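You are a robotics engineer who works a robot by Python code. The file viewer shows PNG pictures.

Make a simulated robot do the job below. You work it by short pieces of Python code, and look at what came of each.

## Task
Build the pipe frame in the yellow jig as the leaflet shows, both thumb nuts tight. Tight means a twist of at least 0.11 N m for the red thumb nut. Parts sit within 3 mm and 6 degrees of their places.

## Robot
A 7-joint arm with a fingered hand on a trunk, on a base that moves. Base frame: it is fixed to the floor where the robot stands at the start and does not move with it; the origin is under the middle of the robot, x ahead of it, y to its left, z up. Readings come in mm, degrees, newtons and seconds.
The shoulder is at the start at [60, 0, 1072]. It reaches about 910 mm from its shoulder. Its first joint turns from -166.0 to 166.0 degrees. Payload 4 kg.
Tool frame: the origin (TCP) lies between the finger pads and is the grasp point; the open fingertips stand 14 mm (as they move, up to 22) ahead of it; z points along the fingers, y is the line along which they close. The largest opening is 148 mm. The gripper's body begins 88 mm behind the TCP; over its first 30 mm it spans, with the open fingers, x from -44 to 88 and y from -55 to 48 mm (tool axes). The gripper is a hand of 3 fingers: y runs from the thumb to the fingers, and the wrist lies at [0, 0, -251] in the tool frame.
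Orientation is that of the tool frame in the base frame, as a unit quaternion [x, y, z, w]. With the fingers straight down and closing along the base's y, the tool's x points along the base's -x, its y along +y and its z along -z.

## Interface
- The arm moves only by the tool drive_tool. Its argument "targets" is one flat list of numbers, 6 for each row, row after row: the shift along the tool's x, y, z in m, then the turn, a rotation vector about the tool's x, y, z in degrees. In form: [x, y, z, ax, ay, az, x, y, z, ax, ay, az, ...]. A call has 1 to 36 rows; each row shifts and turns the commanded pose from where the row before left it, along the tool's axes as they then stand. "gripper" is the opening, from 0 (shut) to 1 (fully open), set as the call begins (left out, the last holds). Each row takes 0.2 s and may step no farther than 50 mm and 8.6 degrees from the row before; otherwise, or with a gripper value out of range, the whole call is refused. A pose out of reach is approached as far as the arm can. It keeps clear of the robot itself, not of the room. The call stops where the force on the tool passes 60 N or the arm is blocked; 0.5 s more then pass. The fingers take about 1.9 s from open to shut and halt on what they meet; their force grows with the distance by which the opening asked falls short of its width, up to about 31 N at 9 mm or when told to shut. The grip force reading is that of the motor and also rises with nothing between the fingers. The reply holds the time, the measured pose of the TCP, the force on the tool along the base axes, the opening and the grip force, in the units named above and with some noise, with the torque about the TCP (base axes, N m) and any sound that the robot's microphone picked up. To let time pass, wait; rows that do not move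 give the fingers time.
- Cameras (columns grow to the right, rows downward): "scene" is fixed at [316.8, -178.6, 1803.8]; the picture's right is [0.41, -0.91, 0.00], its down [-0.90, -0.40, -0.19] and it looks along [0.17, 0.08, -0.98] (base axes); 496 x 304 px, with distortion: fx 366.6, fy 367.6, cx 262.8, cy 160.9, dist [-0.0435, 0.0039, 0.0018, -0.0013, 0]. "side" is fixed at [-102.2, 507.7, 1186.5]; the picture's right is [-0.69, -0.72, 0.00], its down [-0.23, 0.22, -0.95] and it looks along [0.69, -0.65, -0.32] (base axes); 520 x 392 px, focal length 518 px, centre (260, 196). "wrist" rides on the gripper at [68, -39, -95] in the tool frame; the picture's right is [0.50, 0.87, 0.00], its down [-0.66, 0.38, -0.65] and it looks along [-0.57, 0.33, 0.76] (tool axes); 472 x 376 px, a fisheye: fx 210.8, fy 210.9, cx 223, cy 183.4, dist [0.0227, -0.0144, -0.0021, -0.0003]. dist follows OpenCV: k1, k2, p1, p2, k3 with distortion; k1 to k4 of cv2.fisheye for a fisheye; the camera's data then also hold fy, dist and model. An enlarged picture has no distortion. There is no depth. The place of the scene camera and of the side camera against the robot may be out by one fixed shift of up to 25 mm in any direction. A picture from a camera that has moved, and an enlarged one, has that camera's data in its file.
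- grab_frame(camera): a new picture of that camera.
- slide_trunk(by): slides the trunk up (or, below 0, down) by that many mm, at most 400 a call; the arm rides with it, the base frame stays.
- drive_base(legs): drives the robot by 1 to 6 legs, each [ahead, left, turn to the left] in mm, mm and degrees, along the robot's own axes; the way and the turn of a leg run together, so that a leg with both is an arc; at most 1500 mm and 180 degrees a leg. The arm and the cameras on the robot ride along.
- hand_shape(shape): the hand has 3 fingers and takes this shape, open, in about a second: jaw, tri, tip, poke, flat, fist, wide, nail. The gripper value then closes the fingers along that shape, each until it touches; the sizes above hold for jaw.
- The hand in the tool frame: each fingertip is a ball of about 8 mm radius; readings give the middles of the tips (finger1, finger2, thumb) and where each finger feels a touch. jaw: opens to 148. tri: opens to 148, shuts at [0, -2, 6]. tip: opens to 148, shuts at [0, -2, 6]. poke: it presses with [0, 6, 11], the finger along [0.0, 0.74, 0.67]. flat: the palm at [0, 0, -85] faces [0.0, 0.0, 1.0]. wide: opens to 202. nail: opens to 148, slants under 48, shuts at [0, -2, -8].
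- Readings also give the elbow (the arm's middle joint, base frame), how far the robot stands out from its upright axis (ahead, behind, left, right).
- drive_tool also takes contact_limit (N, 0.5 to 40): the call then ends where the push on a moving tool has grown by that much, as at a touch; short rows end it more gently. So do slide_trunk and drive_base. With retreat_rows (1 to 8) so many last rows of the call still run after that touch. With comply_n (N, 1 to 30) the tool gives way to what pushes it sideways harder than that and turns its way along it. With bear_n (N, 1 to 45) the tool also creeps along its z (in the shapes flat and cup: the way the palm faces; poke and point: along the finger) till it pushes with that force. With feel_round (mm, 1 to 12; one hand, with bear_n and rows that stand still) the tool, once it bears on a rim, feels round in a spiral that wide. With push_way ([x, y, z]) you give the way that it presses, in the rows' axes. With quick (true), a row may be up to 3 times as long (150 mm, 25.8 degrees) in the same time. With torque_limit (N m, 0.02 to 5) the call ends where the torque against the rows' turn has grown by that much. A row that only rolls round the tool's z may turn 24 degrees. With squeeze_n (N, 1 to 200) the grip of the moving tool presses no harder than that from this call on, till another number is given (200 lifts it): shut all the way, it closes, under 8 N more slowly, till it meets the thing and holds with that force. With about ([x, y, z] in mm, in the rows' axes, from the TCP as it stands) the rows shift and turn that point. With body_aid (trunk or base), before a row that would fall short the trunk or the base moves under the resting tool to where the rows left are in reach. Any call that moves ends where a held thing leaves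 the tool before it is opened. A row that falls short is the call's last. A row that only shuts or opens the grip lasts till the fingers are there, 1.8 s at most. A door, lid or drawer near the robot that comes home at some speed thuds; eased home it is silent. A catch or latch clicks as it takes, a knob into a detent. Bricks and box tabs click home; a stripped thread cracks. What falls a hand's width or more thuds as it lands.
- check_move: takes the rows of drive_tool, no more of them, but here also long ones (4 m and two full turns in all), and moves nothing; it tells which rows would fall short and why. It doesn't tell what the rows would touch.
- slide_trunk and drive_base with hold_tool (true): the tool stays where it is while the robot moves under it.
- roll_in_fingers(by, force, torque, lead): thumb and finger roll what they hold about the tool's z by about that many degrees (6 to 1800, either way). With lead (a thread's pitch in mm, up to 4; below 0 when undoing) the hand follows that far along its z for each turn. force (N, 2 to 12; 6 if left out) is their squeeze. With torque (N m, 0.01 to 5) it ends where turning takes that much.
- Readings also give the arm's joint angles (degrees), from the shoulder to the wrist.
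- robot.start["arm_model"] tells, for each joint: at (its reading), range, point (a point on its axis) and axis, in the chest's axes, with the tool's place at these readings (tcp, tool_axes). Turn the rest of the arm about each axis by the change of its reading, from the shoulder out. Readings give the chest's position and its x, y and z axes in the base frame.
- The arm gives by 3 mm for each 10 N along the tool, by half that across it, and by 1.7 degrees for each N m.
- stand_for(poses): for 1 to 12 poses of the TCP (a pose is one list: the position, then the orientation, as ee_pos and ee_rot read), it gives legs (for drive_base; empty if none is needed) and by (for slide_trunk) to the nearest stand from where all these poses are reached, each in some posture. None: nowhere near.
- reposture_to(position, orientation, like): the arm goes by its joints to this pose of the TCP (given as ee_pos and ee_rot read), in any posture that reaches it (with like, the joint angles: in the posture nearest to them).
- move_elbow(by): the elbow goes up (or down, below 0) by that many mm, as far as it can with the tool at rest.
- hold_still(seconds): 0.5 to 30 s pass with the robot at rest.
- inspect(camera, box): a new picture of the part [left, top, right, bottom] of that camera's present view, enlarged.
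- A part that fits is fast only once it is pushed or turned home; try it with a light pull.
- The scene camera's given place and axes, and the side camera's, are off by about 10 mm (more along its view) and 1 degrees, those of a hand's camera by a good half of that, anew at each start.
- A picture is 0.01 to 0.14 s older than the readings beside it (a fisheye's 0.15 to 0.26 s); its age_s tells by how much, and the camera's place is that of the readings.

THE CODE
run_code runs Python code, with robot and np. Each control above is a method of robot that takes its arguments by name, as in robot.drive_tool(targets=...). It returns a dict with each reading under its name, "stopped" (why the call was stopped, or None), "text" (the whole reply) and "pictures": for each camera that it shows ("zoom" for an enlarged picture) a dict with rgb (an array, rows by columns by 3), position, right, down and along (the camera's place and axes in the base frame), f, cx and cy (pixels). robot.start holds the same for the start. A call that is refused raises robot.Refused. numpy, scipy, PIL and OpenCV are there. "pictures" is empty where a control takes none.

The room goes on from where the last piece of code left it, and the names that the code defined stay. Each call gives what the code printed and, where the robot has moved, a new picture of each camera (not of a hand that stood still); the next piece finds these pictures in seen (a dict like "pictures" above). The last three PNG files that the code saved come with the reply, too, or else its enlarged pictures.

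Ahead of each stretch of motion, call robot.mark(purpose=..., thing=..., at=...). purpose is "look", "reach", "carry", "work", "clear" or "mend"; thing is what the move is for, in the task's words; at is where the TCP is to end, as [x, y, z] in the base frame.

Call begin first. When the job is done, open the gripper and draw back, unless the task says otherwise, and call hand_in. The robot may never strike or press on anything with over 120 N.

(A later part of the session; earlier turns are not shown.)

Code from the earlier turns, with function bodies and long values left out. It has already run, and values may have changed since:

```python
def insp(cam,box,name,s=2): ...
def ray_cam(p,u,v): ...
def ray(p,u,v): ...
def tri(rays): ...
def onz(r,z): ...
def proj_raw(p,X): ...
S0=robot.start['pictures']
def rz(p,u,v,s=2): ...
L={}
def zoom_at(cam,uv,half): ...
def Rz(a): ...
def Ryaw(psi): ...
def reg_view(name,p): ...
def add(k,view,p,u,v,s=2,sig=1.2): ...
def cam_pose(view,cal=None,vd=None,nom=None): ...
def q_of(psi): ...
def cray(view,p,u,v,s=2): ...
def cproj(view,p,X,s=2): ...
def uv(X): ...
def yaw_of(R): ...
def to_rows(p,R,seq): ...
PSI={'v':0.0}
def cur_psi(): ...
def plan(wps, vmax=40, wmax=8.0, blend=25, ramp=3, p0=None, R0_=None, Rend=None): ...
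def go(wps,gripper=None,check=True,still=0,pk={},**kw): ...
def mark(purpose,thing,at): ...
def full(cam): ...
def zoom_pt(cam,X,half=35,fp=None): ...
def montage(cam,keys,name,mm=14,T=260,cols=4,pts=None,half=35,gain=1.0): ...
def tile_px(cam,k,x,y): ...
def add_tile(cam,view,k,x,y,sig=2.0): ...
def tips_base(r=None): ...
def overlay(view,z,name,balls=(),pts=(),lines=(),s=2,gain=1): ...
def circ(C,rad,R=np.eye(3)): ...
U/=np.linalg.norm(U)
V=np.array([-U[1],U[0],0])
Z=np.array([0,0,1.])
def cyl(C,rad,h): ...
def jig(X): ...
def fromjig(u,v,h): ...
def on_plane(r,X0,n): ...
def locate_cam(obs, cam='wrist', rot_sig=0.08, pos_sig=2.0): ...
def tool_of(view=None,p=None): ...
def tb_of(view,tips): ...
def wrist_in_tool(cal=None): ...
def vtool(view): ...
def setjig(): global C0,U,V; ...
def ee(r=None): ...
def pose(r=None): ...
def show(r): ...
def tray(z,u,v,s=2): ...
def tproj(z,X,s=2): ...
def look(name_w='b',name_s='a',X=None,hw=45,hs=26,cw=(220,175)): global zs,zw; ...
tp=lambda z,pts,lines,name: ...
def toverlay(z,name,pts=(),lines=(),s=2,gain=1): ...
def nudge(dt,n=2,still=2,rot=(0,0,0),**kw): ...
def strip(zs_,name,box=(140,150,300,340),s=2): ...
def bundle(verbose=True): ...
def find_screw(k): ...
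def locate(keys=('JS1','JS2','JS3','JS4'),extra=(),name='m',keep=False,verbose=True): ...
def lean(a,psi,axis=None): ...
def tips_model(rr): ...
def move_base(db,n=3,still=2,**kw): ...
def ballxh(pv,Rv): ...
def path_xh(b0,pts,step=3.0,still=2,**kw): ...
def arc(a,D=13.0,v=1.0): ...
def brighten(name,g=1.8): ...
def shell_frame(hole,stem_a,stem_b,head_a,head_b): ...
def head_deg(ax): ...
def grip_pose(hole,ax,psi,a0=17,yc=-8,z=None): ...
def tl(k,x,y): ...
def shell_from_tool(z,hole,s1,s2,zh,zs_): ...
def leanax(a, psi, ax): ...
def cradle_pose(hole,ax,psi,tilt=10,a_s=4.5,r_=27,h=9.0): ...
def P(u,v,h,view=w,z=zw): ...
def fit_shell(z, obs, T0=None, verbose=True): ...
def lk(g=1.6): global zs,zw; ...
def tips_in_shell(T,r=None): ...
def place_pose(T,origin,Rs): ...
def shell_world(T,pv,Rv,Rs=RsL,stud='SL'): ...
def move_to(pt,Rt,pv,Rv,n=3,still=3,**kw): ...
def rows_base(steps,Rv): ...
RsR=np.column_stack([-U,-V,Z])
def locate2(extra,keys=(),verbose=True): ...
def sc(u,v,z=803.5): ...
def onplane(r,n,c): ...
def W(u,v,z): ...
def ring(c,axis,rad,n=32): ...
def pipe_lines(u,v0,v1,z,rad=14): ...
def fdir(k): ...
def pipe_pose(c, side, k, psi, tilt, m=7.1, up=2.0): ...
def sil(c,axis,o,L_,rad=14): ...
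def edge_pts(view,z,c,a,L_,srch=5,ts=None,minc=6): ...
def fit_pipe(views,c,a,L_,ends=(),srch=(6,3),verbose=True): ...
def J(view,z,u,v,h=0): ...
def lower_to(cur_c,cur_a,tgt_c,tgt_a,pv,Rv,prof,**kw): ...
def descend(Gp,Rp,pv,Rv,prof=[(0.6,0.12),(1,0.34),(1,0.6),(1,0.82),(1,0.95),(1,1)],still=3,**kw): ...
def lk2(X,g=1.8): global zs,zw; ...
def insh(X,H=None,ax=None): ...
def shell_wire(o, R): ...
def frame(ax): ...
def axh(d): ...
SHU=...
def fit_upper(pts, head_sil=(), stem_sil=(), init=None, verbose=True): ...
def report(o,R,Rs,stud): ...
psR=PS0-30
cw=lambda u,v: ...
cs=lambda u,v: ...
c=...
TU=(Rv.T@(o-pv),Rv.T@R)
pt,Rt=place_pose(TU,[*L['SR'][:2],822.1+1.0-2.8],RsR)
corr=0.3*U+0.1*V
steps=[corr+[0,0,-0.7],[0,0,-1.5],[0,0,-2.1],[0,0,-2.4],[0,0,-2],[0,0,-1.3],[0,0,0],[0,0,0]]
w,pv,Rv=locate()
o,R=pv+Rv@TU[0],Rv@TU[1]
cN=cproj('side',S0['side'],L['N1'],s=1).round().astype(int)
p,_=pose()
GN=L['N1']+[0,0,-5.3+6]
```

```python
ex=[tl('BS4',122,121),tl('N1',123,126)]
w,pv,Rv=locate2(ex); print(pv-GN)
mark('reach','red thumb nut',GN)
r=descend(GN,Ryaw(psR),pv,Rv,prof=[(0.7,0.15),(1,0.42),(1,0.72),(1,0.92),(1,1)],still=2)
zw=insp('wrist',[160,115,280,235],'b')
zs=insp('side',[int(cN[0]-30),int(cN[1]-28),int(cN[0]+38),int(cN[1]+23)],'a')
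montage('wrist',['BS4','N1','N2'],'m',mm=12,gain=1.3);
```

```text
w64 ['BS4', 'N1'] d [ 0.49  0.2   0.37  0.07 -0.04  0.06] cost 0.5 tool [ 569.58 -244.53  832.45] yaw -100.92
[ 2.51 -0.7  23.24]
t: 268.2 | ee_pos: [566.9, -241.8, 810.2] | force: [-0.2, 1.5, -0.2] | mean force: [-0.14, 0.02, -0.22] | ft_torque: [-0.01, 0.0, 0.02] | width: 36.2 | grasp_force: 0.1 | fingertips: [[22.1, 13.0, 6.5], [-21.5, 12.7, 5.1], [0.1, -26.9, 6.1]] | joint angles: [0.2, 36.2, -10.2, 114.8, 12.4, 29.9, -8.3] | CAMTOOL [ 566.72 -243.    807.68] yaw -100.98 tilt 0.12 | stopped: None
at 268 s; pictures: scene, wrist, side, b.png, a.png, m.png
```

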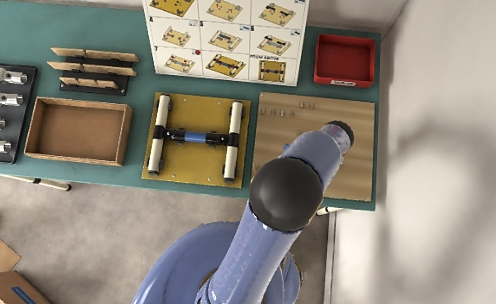

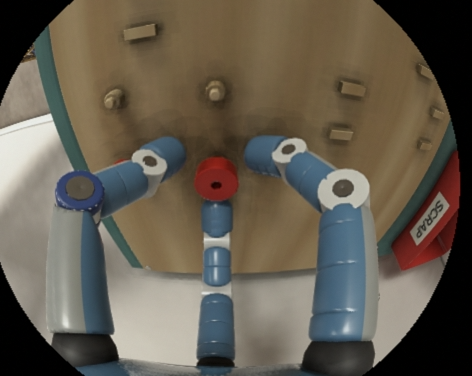

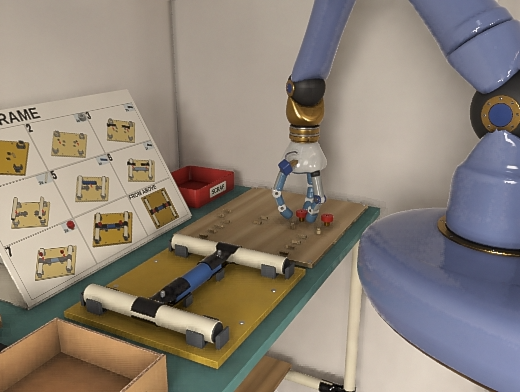

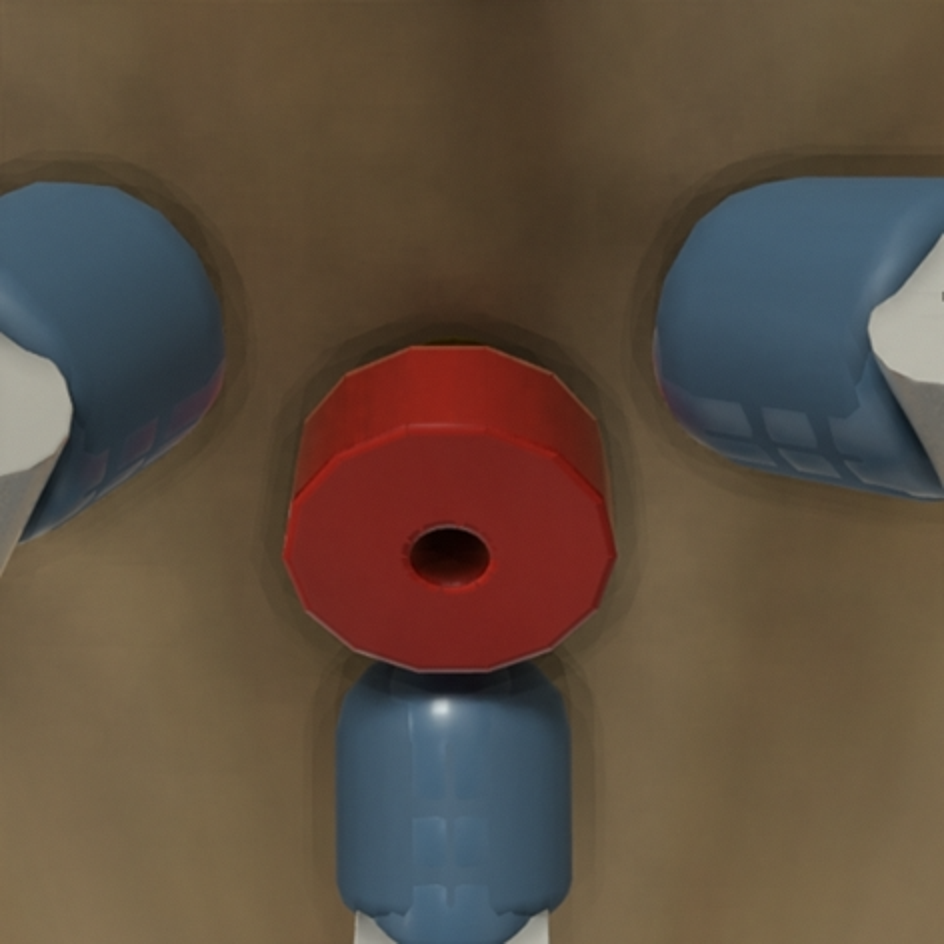

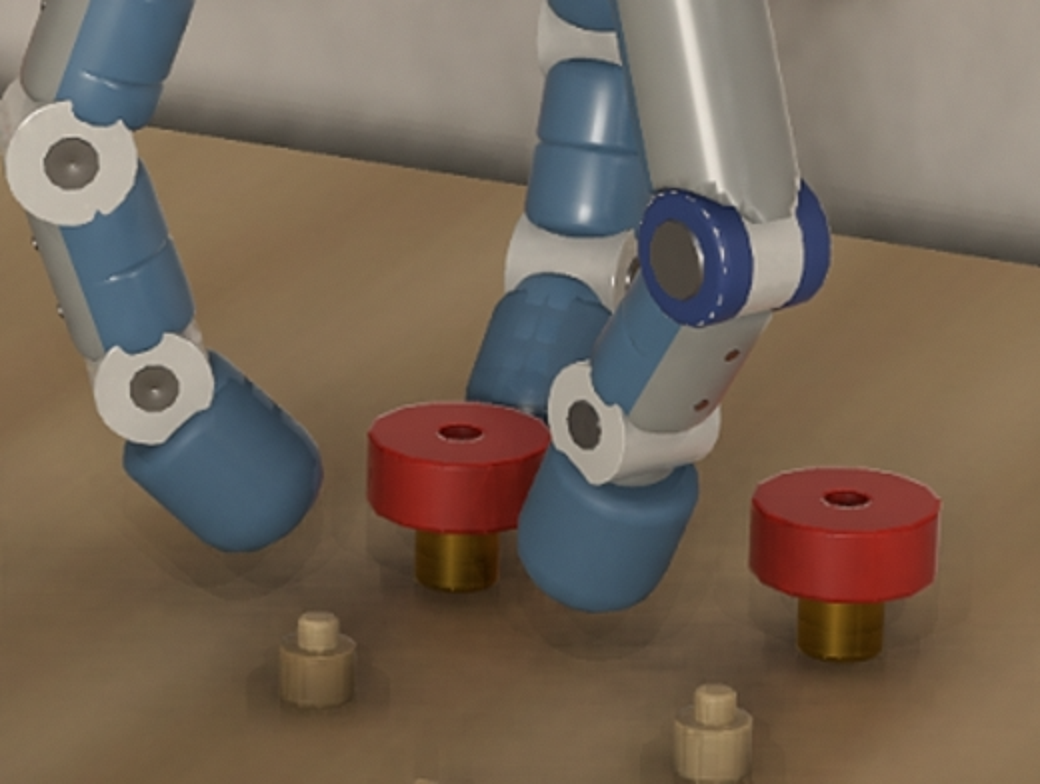

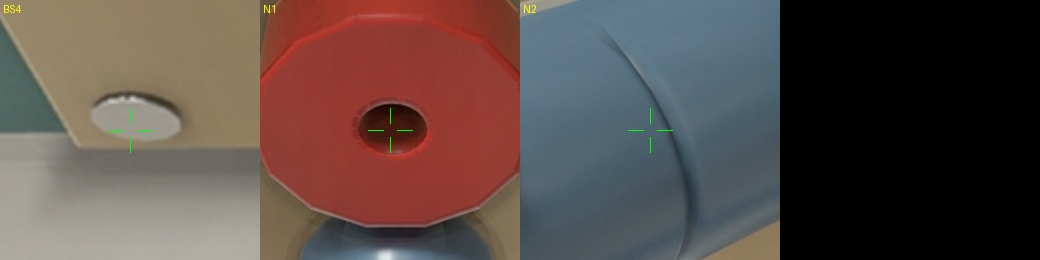

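```python
ex=[tl('BS4',136,118),tl('N1',133,128)]
w,pv,Rv=locate2(ex); print(pv-GN,'nut top in tool',Rv.T@(L['N1']-pv))
A,B=onz(cray(w,zw,283,556),808.5),onz(cray(w,zw,617,556),808.5); print('dia',np.linalg.norm(A-B))
nt=Rv.T@(L['N1']-pv)
if -1.2<nt[2]<2.0 and np.hypot(*nt[:2])<2:
    r=show(robot.drive_tool(targets=[0.0]*6*3,gripper=12/148,squeeze_n=5))
    zw=insp('wrist',[160,115,280,235],'b')
    zs=insp('side',[int(cN[0]-30),int(cN[1]-28),int(cN[0]+38),int(cN[1]+23)],'a')
```

```text
w65 ['BS4', 'N1'] d [-0.35  0.44  0.48  0.13  0.02  0.07] cost 0.8 tool [ 566.39 -242.76  808.34] yaw -100.94
[-0.68  1.08 -0.87] nut top in tool [-0.93  0.87 -0.17]
dia 24.62265419931586
t: 269.4 | ee_pos: [566.9, -241.8, 810.2] | force: [-0.4, -0.1, 0.3] | mean force: [0.07, -0.16, 0.3] | ft_torque: [0.0, -0.01, 0.0] | width: 20.6 | grasp_force: 4.8 | fingertips: [[16.3, 9.2, 5.8], [-17.1, 10.3, 5.3], [0.1, -16.9, 6.4]] | touch: [[10.1, 7.4, 5.6], [-10.6, 8.0, 6.1], [-1.1, -11.2, 5.7]] | joint angles: [0.2, 36.2, -10.2, 114.9, 12.4, 29.9, -8.3] | CAMTOOL [ 566.73 -243.02  807.7 ] yaw -100.97 tilt 0.11 | stopped: None
at 269 s; pictures: scene, wrist, side, b.png, a.png
```

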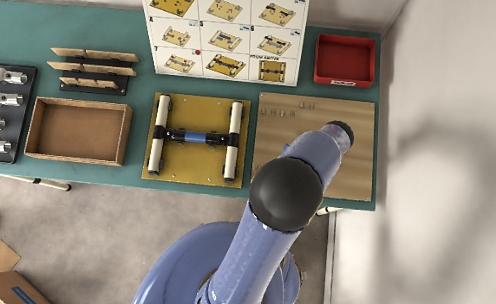

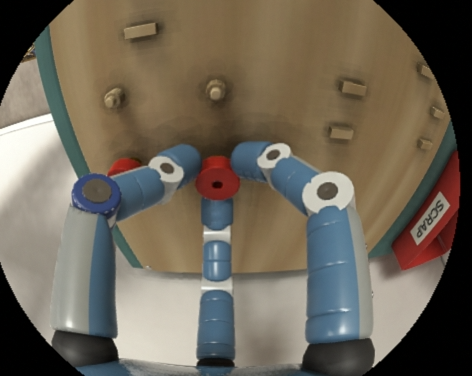

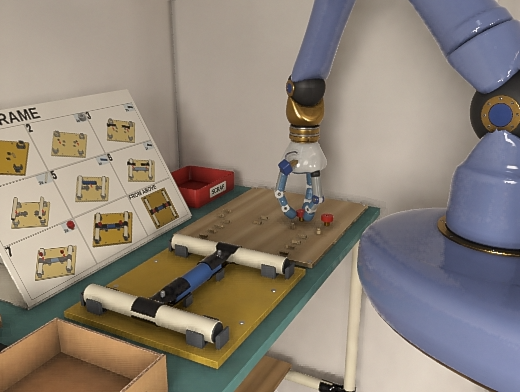

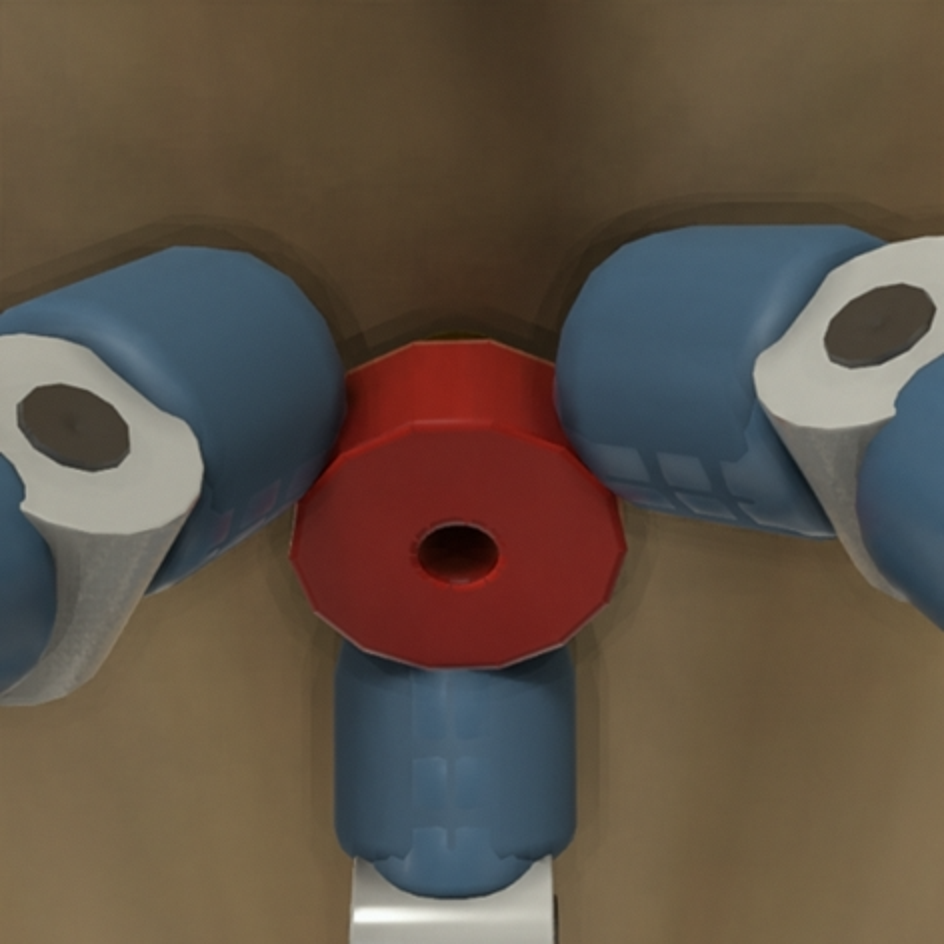

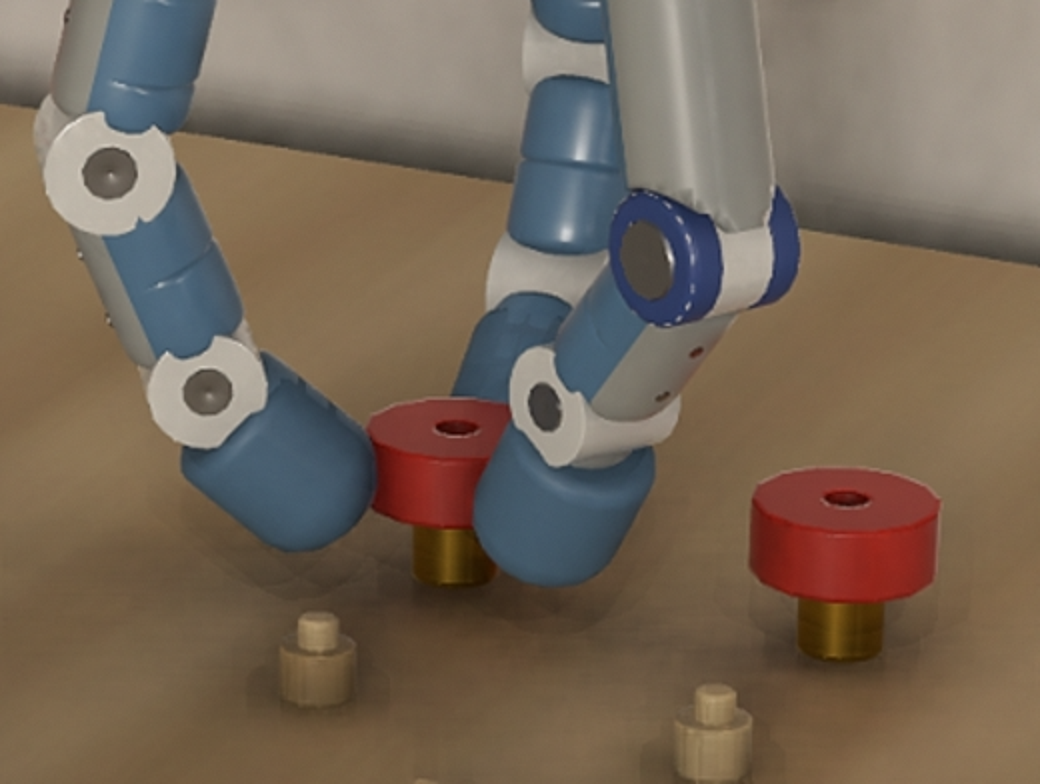

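```python
nt=Rv.T@(tri([cray(w,zw,458,553),cray('side',zs,457,427)])-pv) if False else None
def tri2(r1,r2):
    A=np.zeros((3,3));b=np.zeros(3)
    for o,d in (r1,r2):
        d=d/np.linalg.norm(d);M=np.eye(3)-np.outer(d,d);A+=M;b+=M@o
    X=np.linalg.solve(A,b); return X,np.linalg.norm(np.cross(X-r1[0],r1[1]/np.linalg.norm(r1[1])))
X,e=tri2(cray(w,zw,458,553),cray('side',zs,457,427)); nt=Rv.T@(X-pv); print(nt,e)
Rt=Ryaw(psR); ph=L['SR']+[0,0,20.7+6]-Rt@nt
p,_=pose(); PSI['v']=-101
mark('carry','red thumb nut',ph)
r=go([(np.r_[p[:2],856],psR),(np.r_[ph[:2],859],psR),(ph,psR)],still=3,pk=dict(vmax=26,blend=18,ramp=4))
zw=insp('wrist',[160,100,280,220],'b')
c=cproj('side',S0['side'],L['SR'],s=1).round().astype(int)
zs=insp('side',[int(c[0]-28),int(c[1]-28),int(c[0]+28),int(c[1]+14)],'a'); brighten('a',1.3)
```

```text
[-0.08  0.89 -0.95] 0.27132970008355045
19 rows
t: 273.3 | ee_pos: [510.6, 22.2, 850.0] | force: [0.7, -0.1, 0.2] | mean force: [0.0, 0.38, -0.35] | ft_torque: [-0.01, 0.01, 0.0] | width: 21.4 | grasp_force: 5.3 | fingertips: [[16.3, 9.2, 5.8], [-17.0, 9.5, 5.8], [0.1, -16.9, 6.4]] | touch: [[10.3, 7.9, 6.4], [-12.2, 8.1, 5.8], [0.0, -12.0, 5.9]] | joint angles: [-37.5, 29.9, -9.5, 116.4, 8.3, 34.1, 32.8] | CAMTOOL [509.5   21.4  848.07] yaw -100.45 tilt 0.19 | stopped: None
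at 273 s; pictures: scene, wrist, side, b.png, a.png
```

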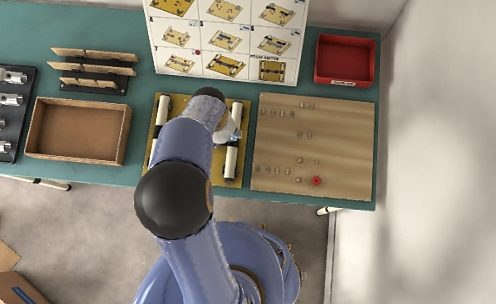

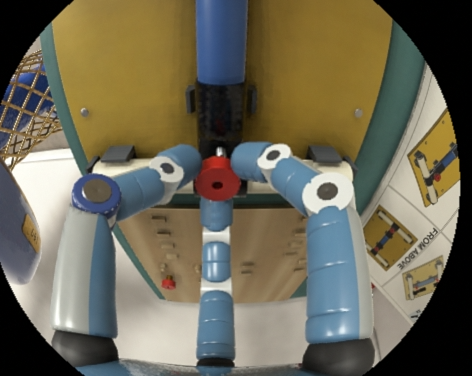

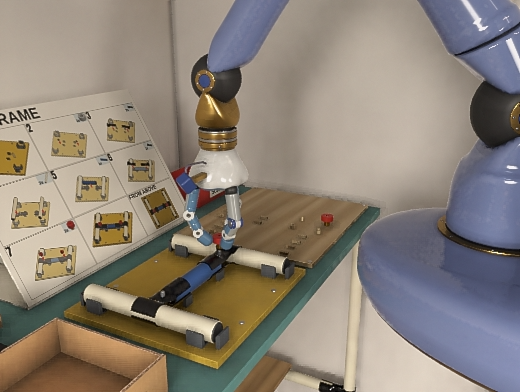

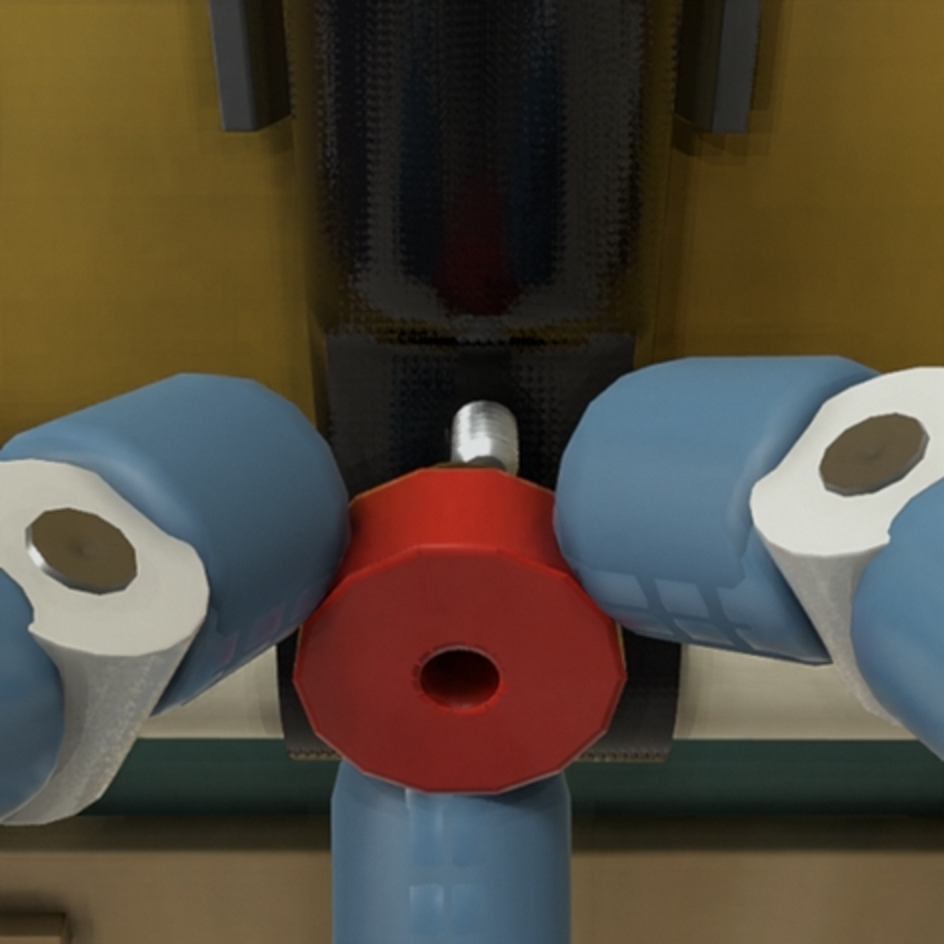

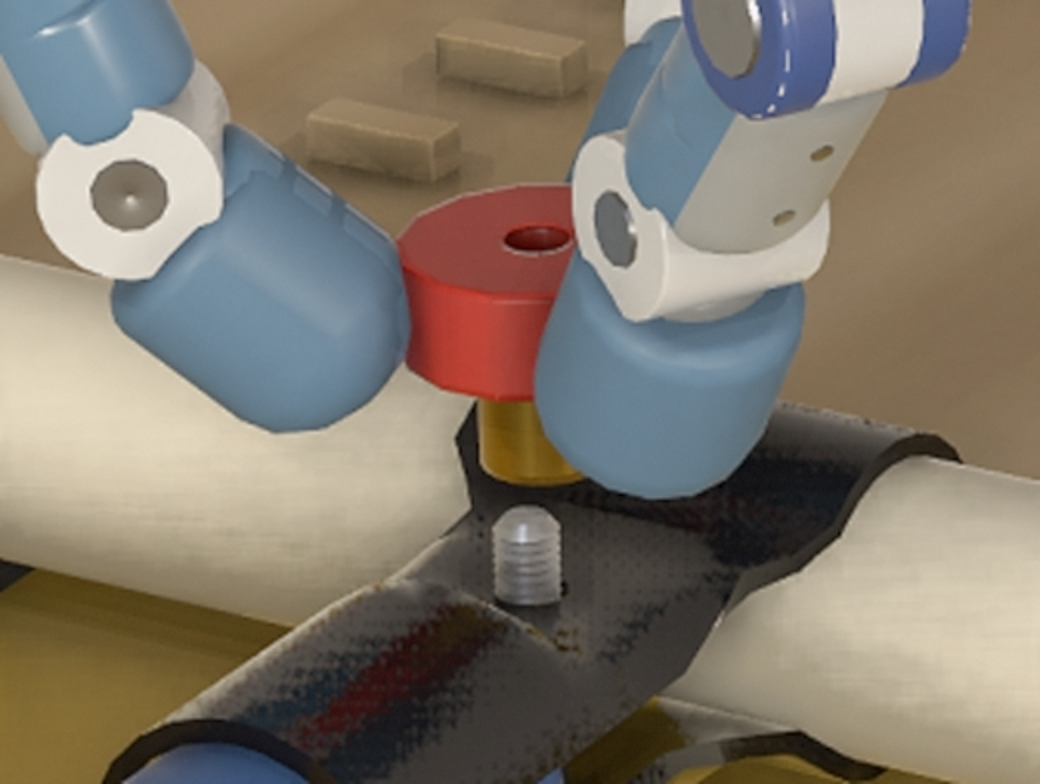

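```python
w,pv,Rv=locate()
X,e=tri2(cray(w,zw,460,679),cray('side',zs,539,240)); print('top hole - stud',uv(X)-uv(L['SR']),e,'in tool',Rv.T@(X-pv))
def nut_wire(top,n=Z,H=20.6):
    e1=np.cross(n,U);e1/=np.linalg.norm(e1);e2=np.cross(n,e1)
    cr=lambda c_,r_:[c_+r_*(np.cos(t)*e1+np.sin(t)*e2) for t in np.linspace(0,2*np.pi,40)]
    return [cr(top,12.2),cr(top,3),cr(top-9.3*n,12.2),cr(top-H*n,5.4)]
lnS=[circ(L['SR'],1.7),circ(L['SR']-[0,0,1.3],3),circ(L['SR']-[0,0,7.2],3)]
overlay(w,zw,'b',lines=nut_wire(X)+lnS); overlay('side',zs,'a',lines=nut_wire(X)+lnS,gain=1.3)
```

```text
w66 ['JS2', 'JS4'] d [ 0.36 -0.39  0.31  0.03 -0.01 -0.02] cost 0.2 tool [509.91  20.97 848.42] yaw -100.45
top hole - stud [ 0.32 -1.82 26.55] 0.027915992716575445 in tool [-0.61  1.5  -0.31]
at 273 s; pictures: b.png, a.png
```

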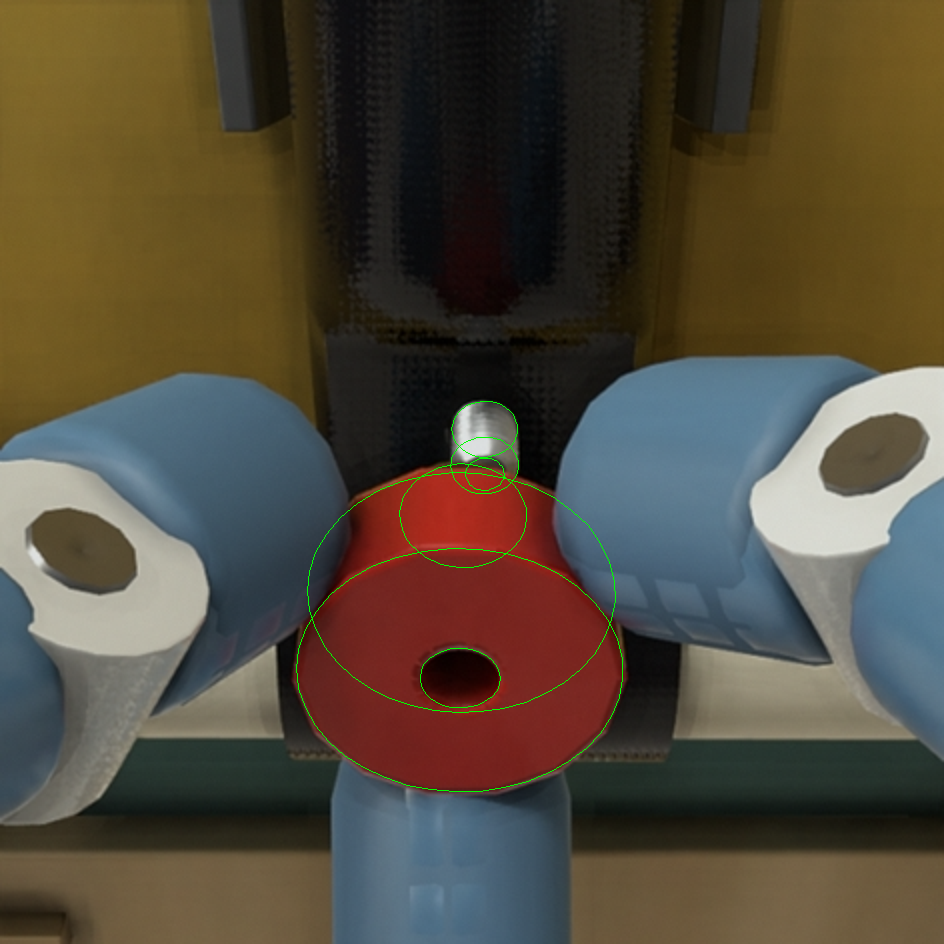

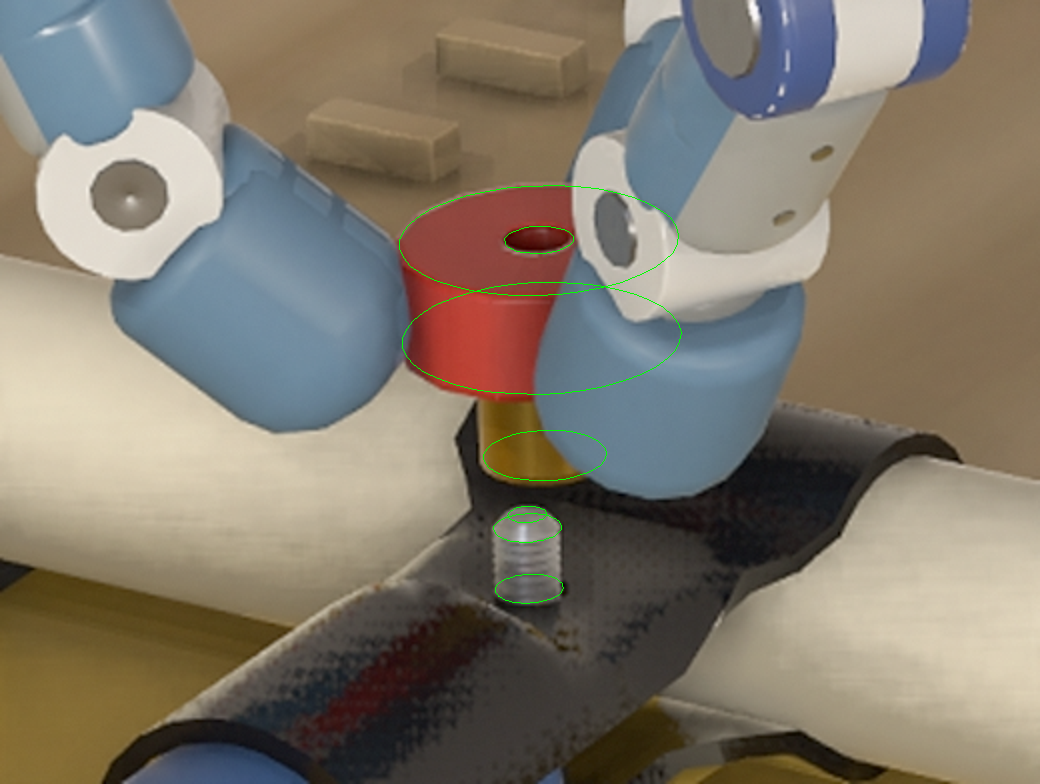

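```python
nt=Rv.T@(X-pv)
d=L['SR']+[0,0,22.0]-X
mark('carry','red thumb nut',pv+d)
r=show(robot.drive_tool(targets=rows_base([np.r_[d[:2]*0.7,d[2]*0.3],np.r_[d[:2]*0.3,d[2]*0.45],[0,0,d[2]*0.25],[0,0,0],[0,0,0]],Rv)))
def lkn(stud):
    global zw,zs
    zw=insp('wrist',[160,100,280,220],'b')
    c=cproj('side',S0['side'],L[stud],s=1).round().astype(int)
    zs=insp('side',[int(c[0]-28),int(c[1]-28),int(c[0]+28),int(c[1]+14)],'a'); brighten('a',1.3)
lkn('SR')
w,pv,Rv=locate(); X=pv+Rv@nt; print(uv(X)-uv(L['SR']))
overlay('side',zs,'a',lines=nut_wire(X,H=21)+lnS,gain=1.3); overlay(w,zw,'b',lines=nut_wire(X,H=21)+lnS)
```

```text
t: 274.5 | ee_pos: [513.7, 23.5, 845.3] | force: [0.8, -1.0, 0.0] | mean force: [-0.27, 0.3, -0.36] | ft_torque: [-0.02, -0.01, -0.01] | width: 21.4 | grasp_force: 5.2 | fingertips: [[16.3, 9.2, 5.8], [-17.0, 9.5, 5.8], [0.1, -16.9, 6.4]] | touch: [[9.8, 7.6, 6.5], [-11.8, 8.7, 6.2], [-1.6, -11.0, 6.0]] | joint angles: [-37.4, 30.8, -9.3, 115.9, 8.5, 33.7, 32.7] | CAMTOOL [511.54  22.96 843.58] yaw -100.47 tilt 0.21 | stopped: None
w67 ['JS2', 'JS4'] d [ 0.37 -0.74  0.39  0.05 -0.02  0.02] cost 0.5 tool [511.97  22.16 844.04] yaw -100.44
[-0.13  0.52 22.18]
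at 274 s; pictures: scene, wrist, side, a.png, b.png
```

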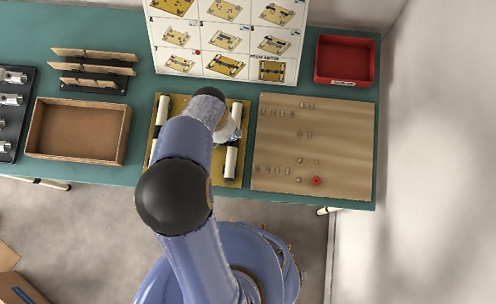

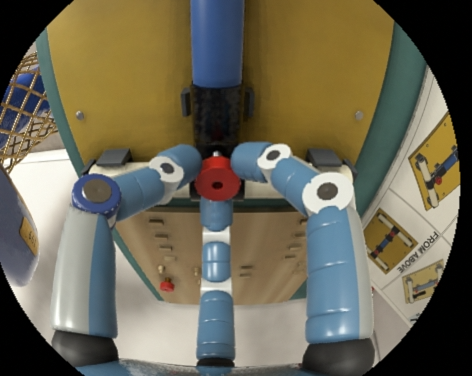

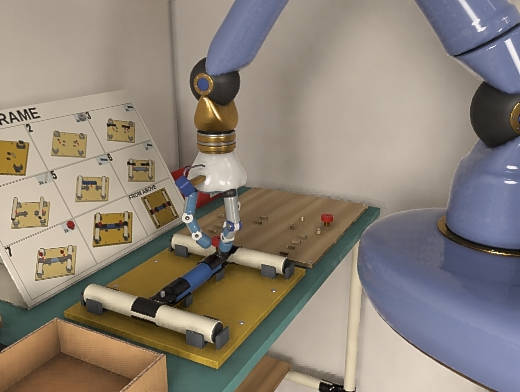

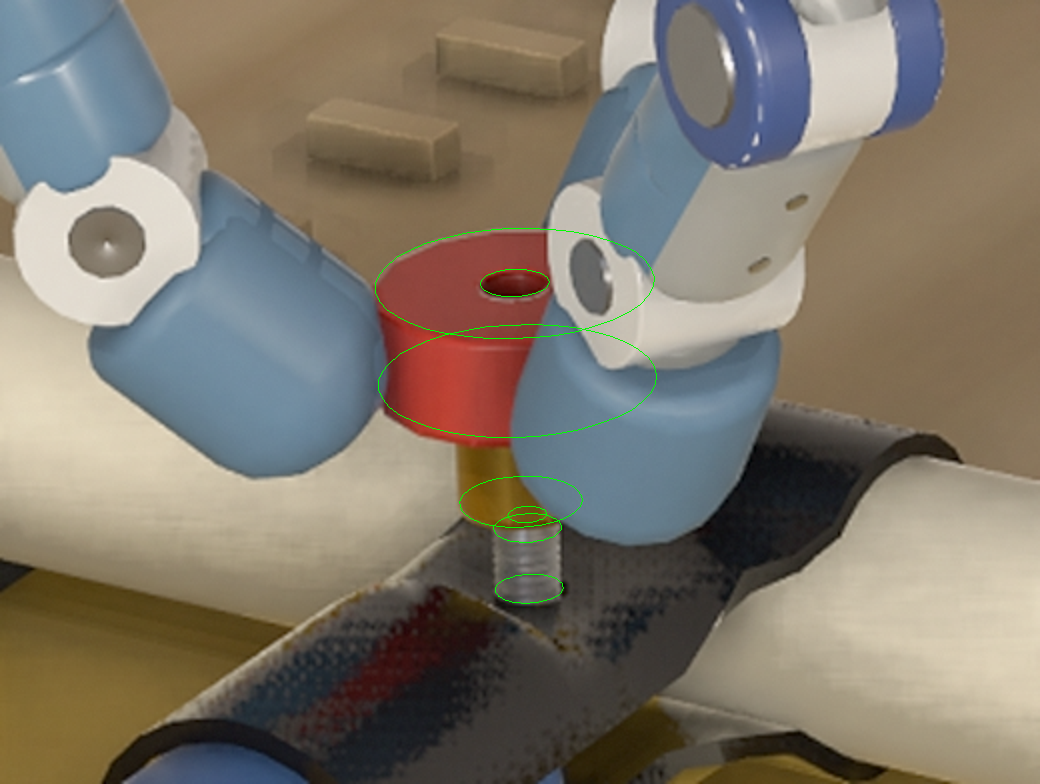

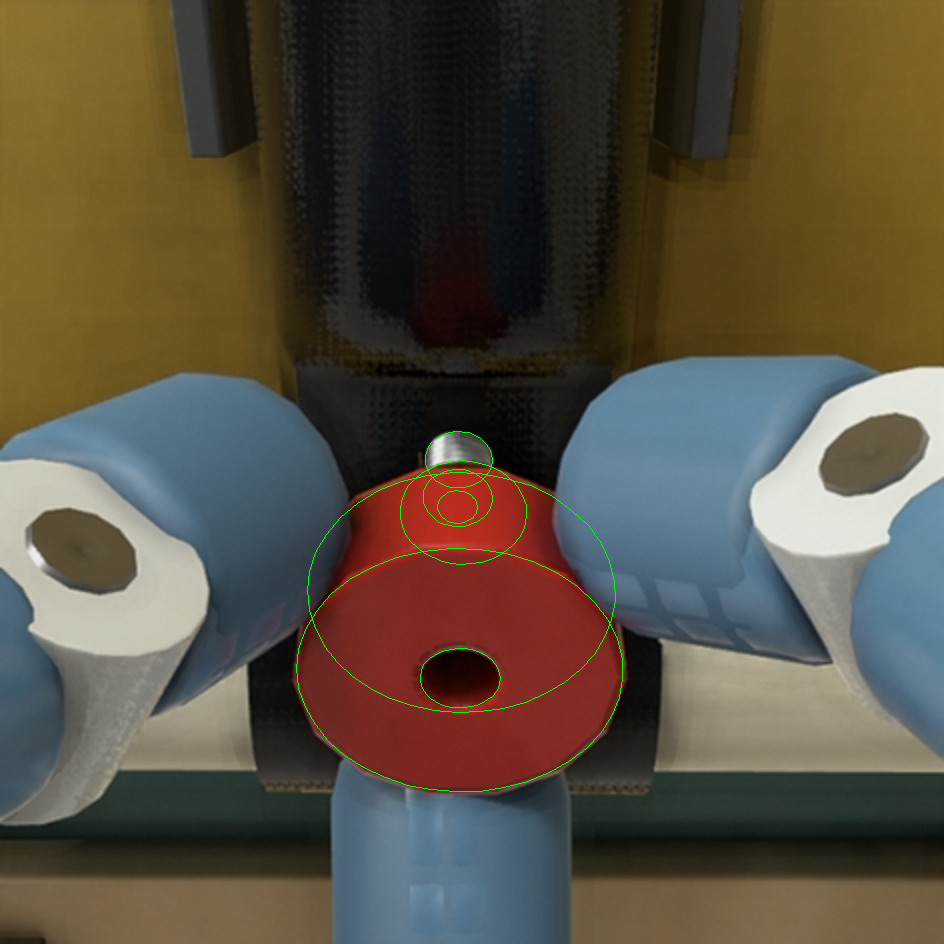

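```python
mark('carry','red thumb nut',pv+[0,0,-3])
r=show(robot.drive_tool(targets=rows_base([-0.3*V+[0,0,-0.8]]+[[0,0,0]]*6,Rv),bear_n=2.5))
lkn('SR')
w,pv,Rv=locate(); X=pv+Rv@nt; print(uv(X)-uv(L['SR']))
overlay('side',zs,'a',lines=nut_wire(X,H=21)+lnS,gain=1.3); overlay(w,zw,'b',lines=nut_wire(X,H=21)+lnS)
```

```text
t: 276.0 | ee_pos: [512.5, 23.6, 840.3] | force: [0.1, 0.1, 2.1] | mean force: [0.26, 0.01, 0.59] | ft_torque: [0.0, -0.01, 0.04] | width: 21.9 | grasp_force: 5.3 | fingertips: [[14.9, 8.9, 4.8], [-17.2, 9.6, 5.9], [0.1, -16.9, 6.4]] | touch: [[9.9, 8.1, 5.4], [-11.1, 7.5, 5.9], [-1.2, -10.3, 6.4]] | joint angles: [-37.3, 31.4, -9.1, 116.0, 8.6, 33.0, 32.7] | CAMTOOL [511.49  22.69 839.25] yaw -100.57 tilt 0.15 | stopped: None
w68 ['JS2', 'JS4'] d [ 0.25 -0.16  0.11  0.01 -0.03  0.05] cost 0.1 tool [511.81  22.53 839.38] yaw -100.51
[-0.53  0.48 17.52]
at 276 s; pictures: scene, wrist, side, a.png, b.png
```

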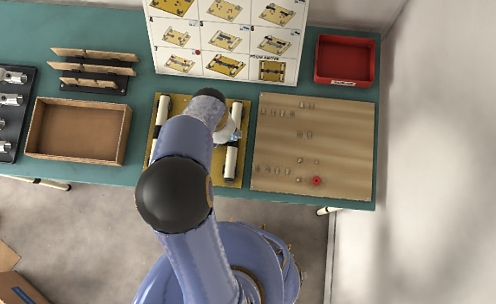

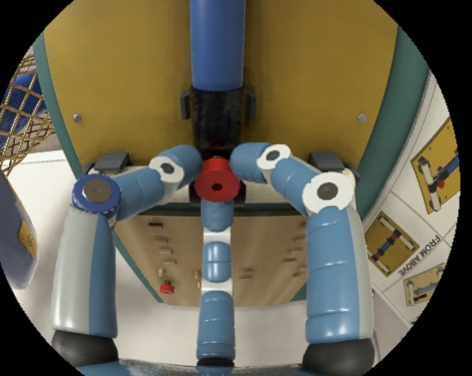

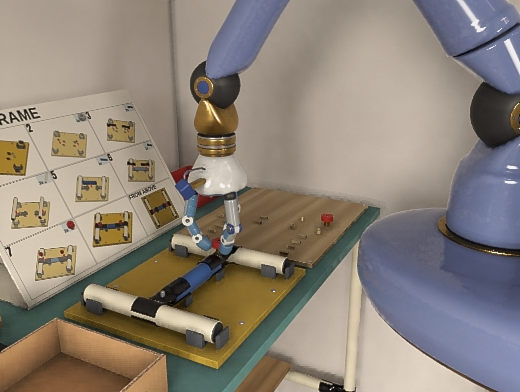

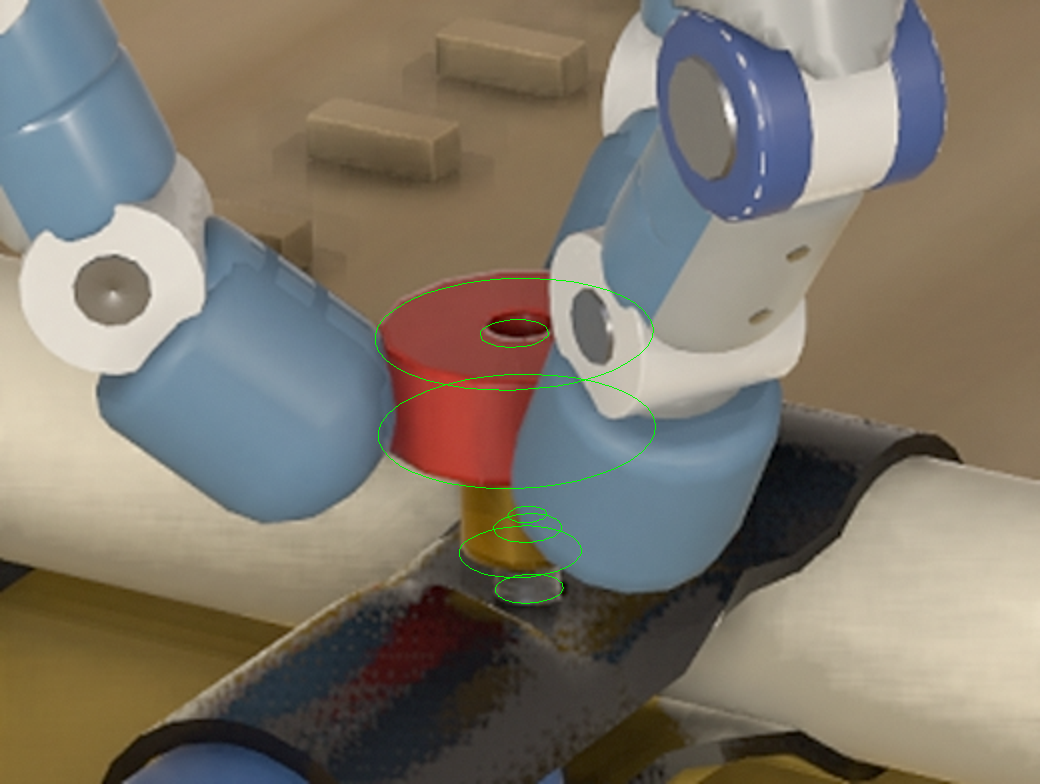

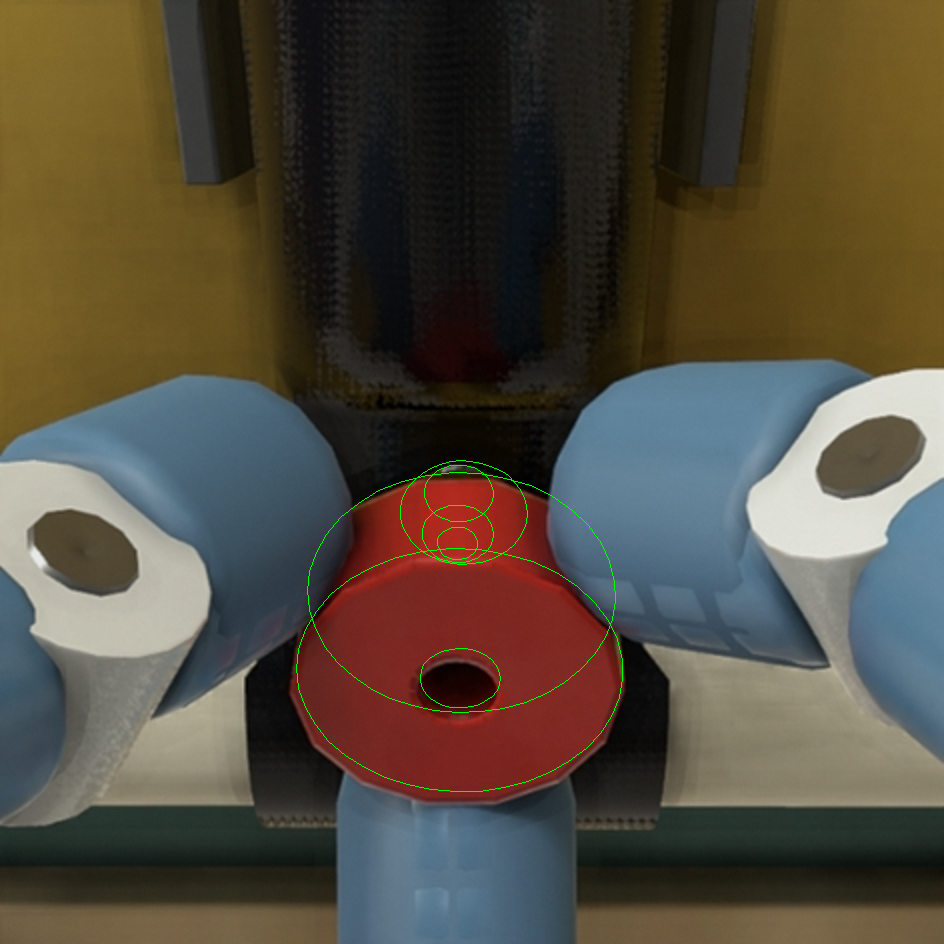

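```python
X0,e=tri2(cray(w,zw,459,690),cray('side',zs,520,327)); print(uv(X0)-uv(L['SR']),e)
mark('work','red thumb nut',pv+[0,0,-1])
r=robot.roll_in_fingers(by=360,force=6,torque=0.06,lead=1.0); show(r); print(r['text'])
lkn('SR')
```

```text
[ 0.32  0.39 17.83] 0.012520877801106457
t: 303.0 | ee_pos: [514.5, 22.6, 839.8] | force: [0.2, -0.5, 0.4] | mean force: [0.07, -0.18, 0.07] | ft_torque: [0.01, 0.0, -0.01] | width: 31.2 | grasp_force: 0.1 | fingertips: [[20.1, 11.6, 5.8], [-19.7, 11.9, 6.3], [-1.2, -22.7, 4.6]] | joint angles: [-35.0, 31.8, -6.6, 115.4, 6.1, 33.5, 34.9] | fingers rolled: 360.0 | strokes: 4 | CAMTOOL [512.47  21.22 837.84] yaw -100.62 tilt 0.38 | stopped: None
t: 303.0
ee_pos: [514.5, 22.6, 839.8]
ee_rot: [0.769, 0.639, -0.003, 0.0]
force: [0.2, -0.5, 0.4]
mean force: [0.07, -0.18, 0.07]
ft_torque: [0.01, 0.0, -0.01]
width: 31.2
grasp_force: 0.1
shape: tip
fingertips: [[20.1, 11.6, 5.8], [-19.7, 11.9, 6.3], [-1.2, -22.7, 4.6]]
joint angles: [-35.0, 31.8, -6.6, 115.4, 6.1, 33.5, 34.9]
elbow: [326.2, -64.2, 1342.6]
trunk travel left (down, up): [-509.0, 81.0]
robot x, y, heading: [94.4, -178.6, -0.1]
stands out: [477.0, 328.0, 326.0, 315.0]
chest position: [93.9, -179.4, 1072.4]
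chest axes: [[1.0, -0.0001, -0.0001], [0.0001, 1.0, -0.0001], [0.0001, 0.0001, 1.0]]
fingers rolled: 360.0
strokes: 4
at 303 s; pictures: scene, wrist, side, b.png, a.png
```

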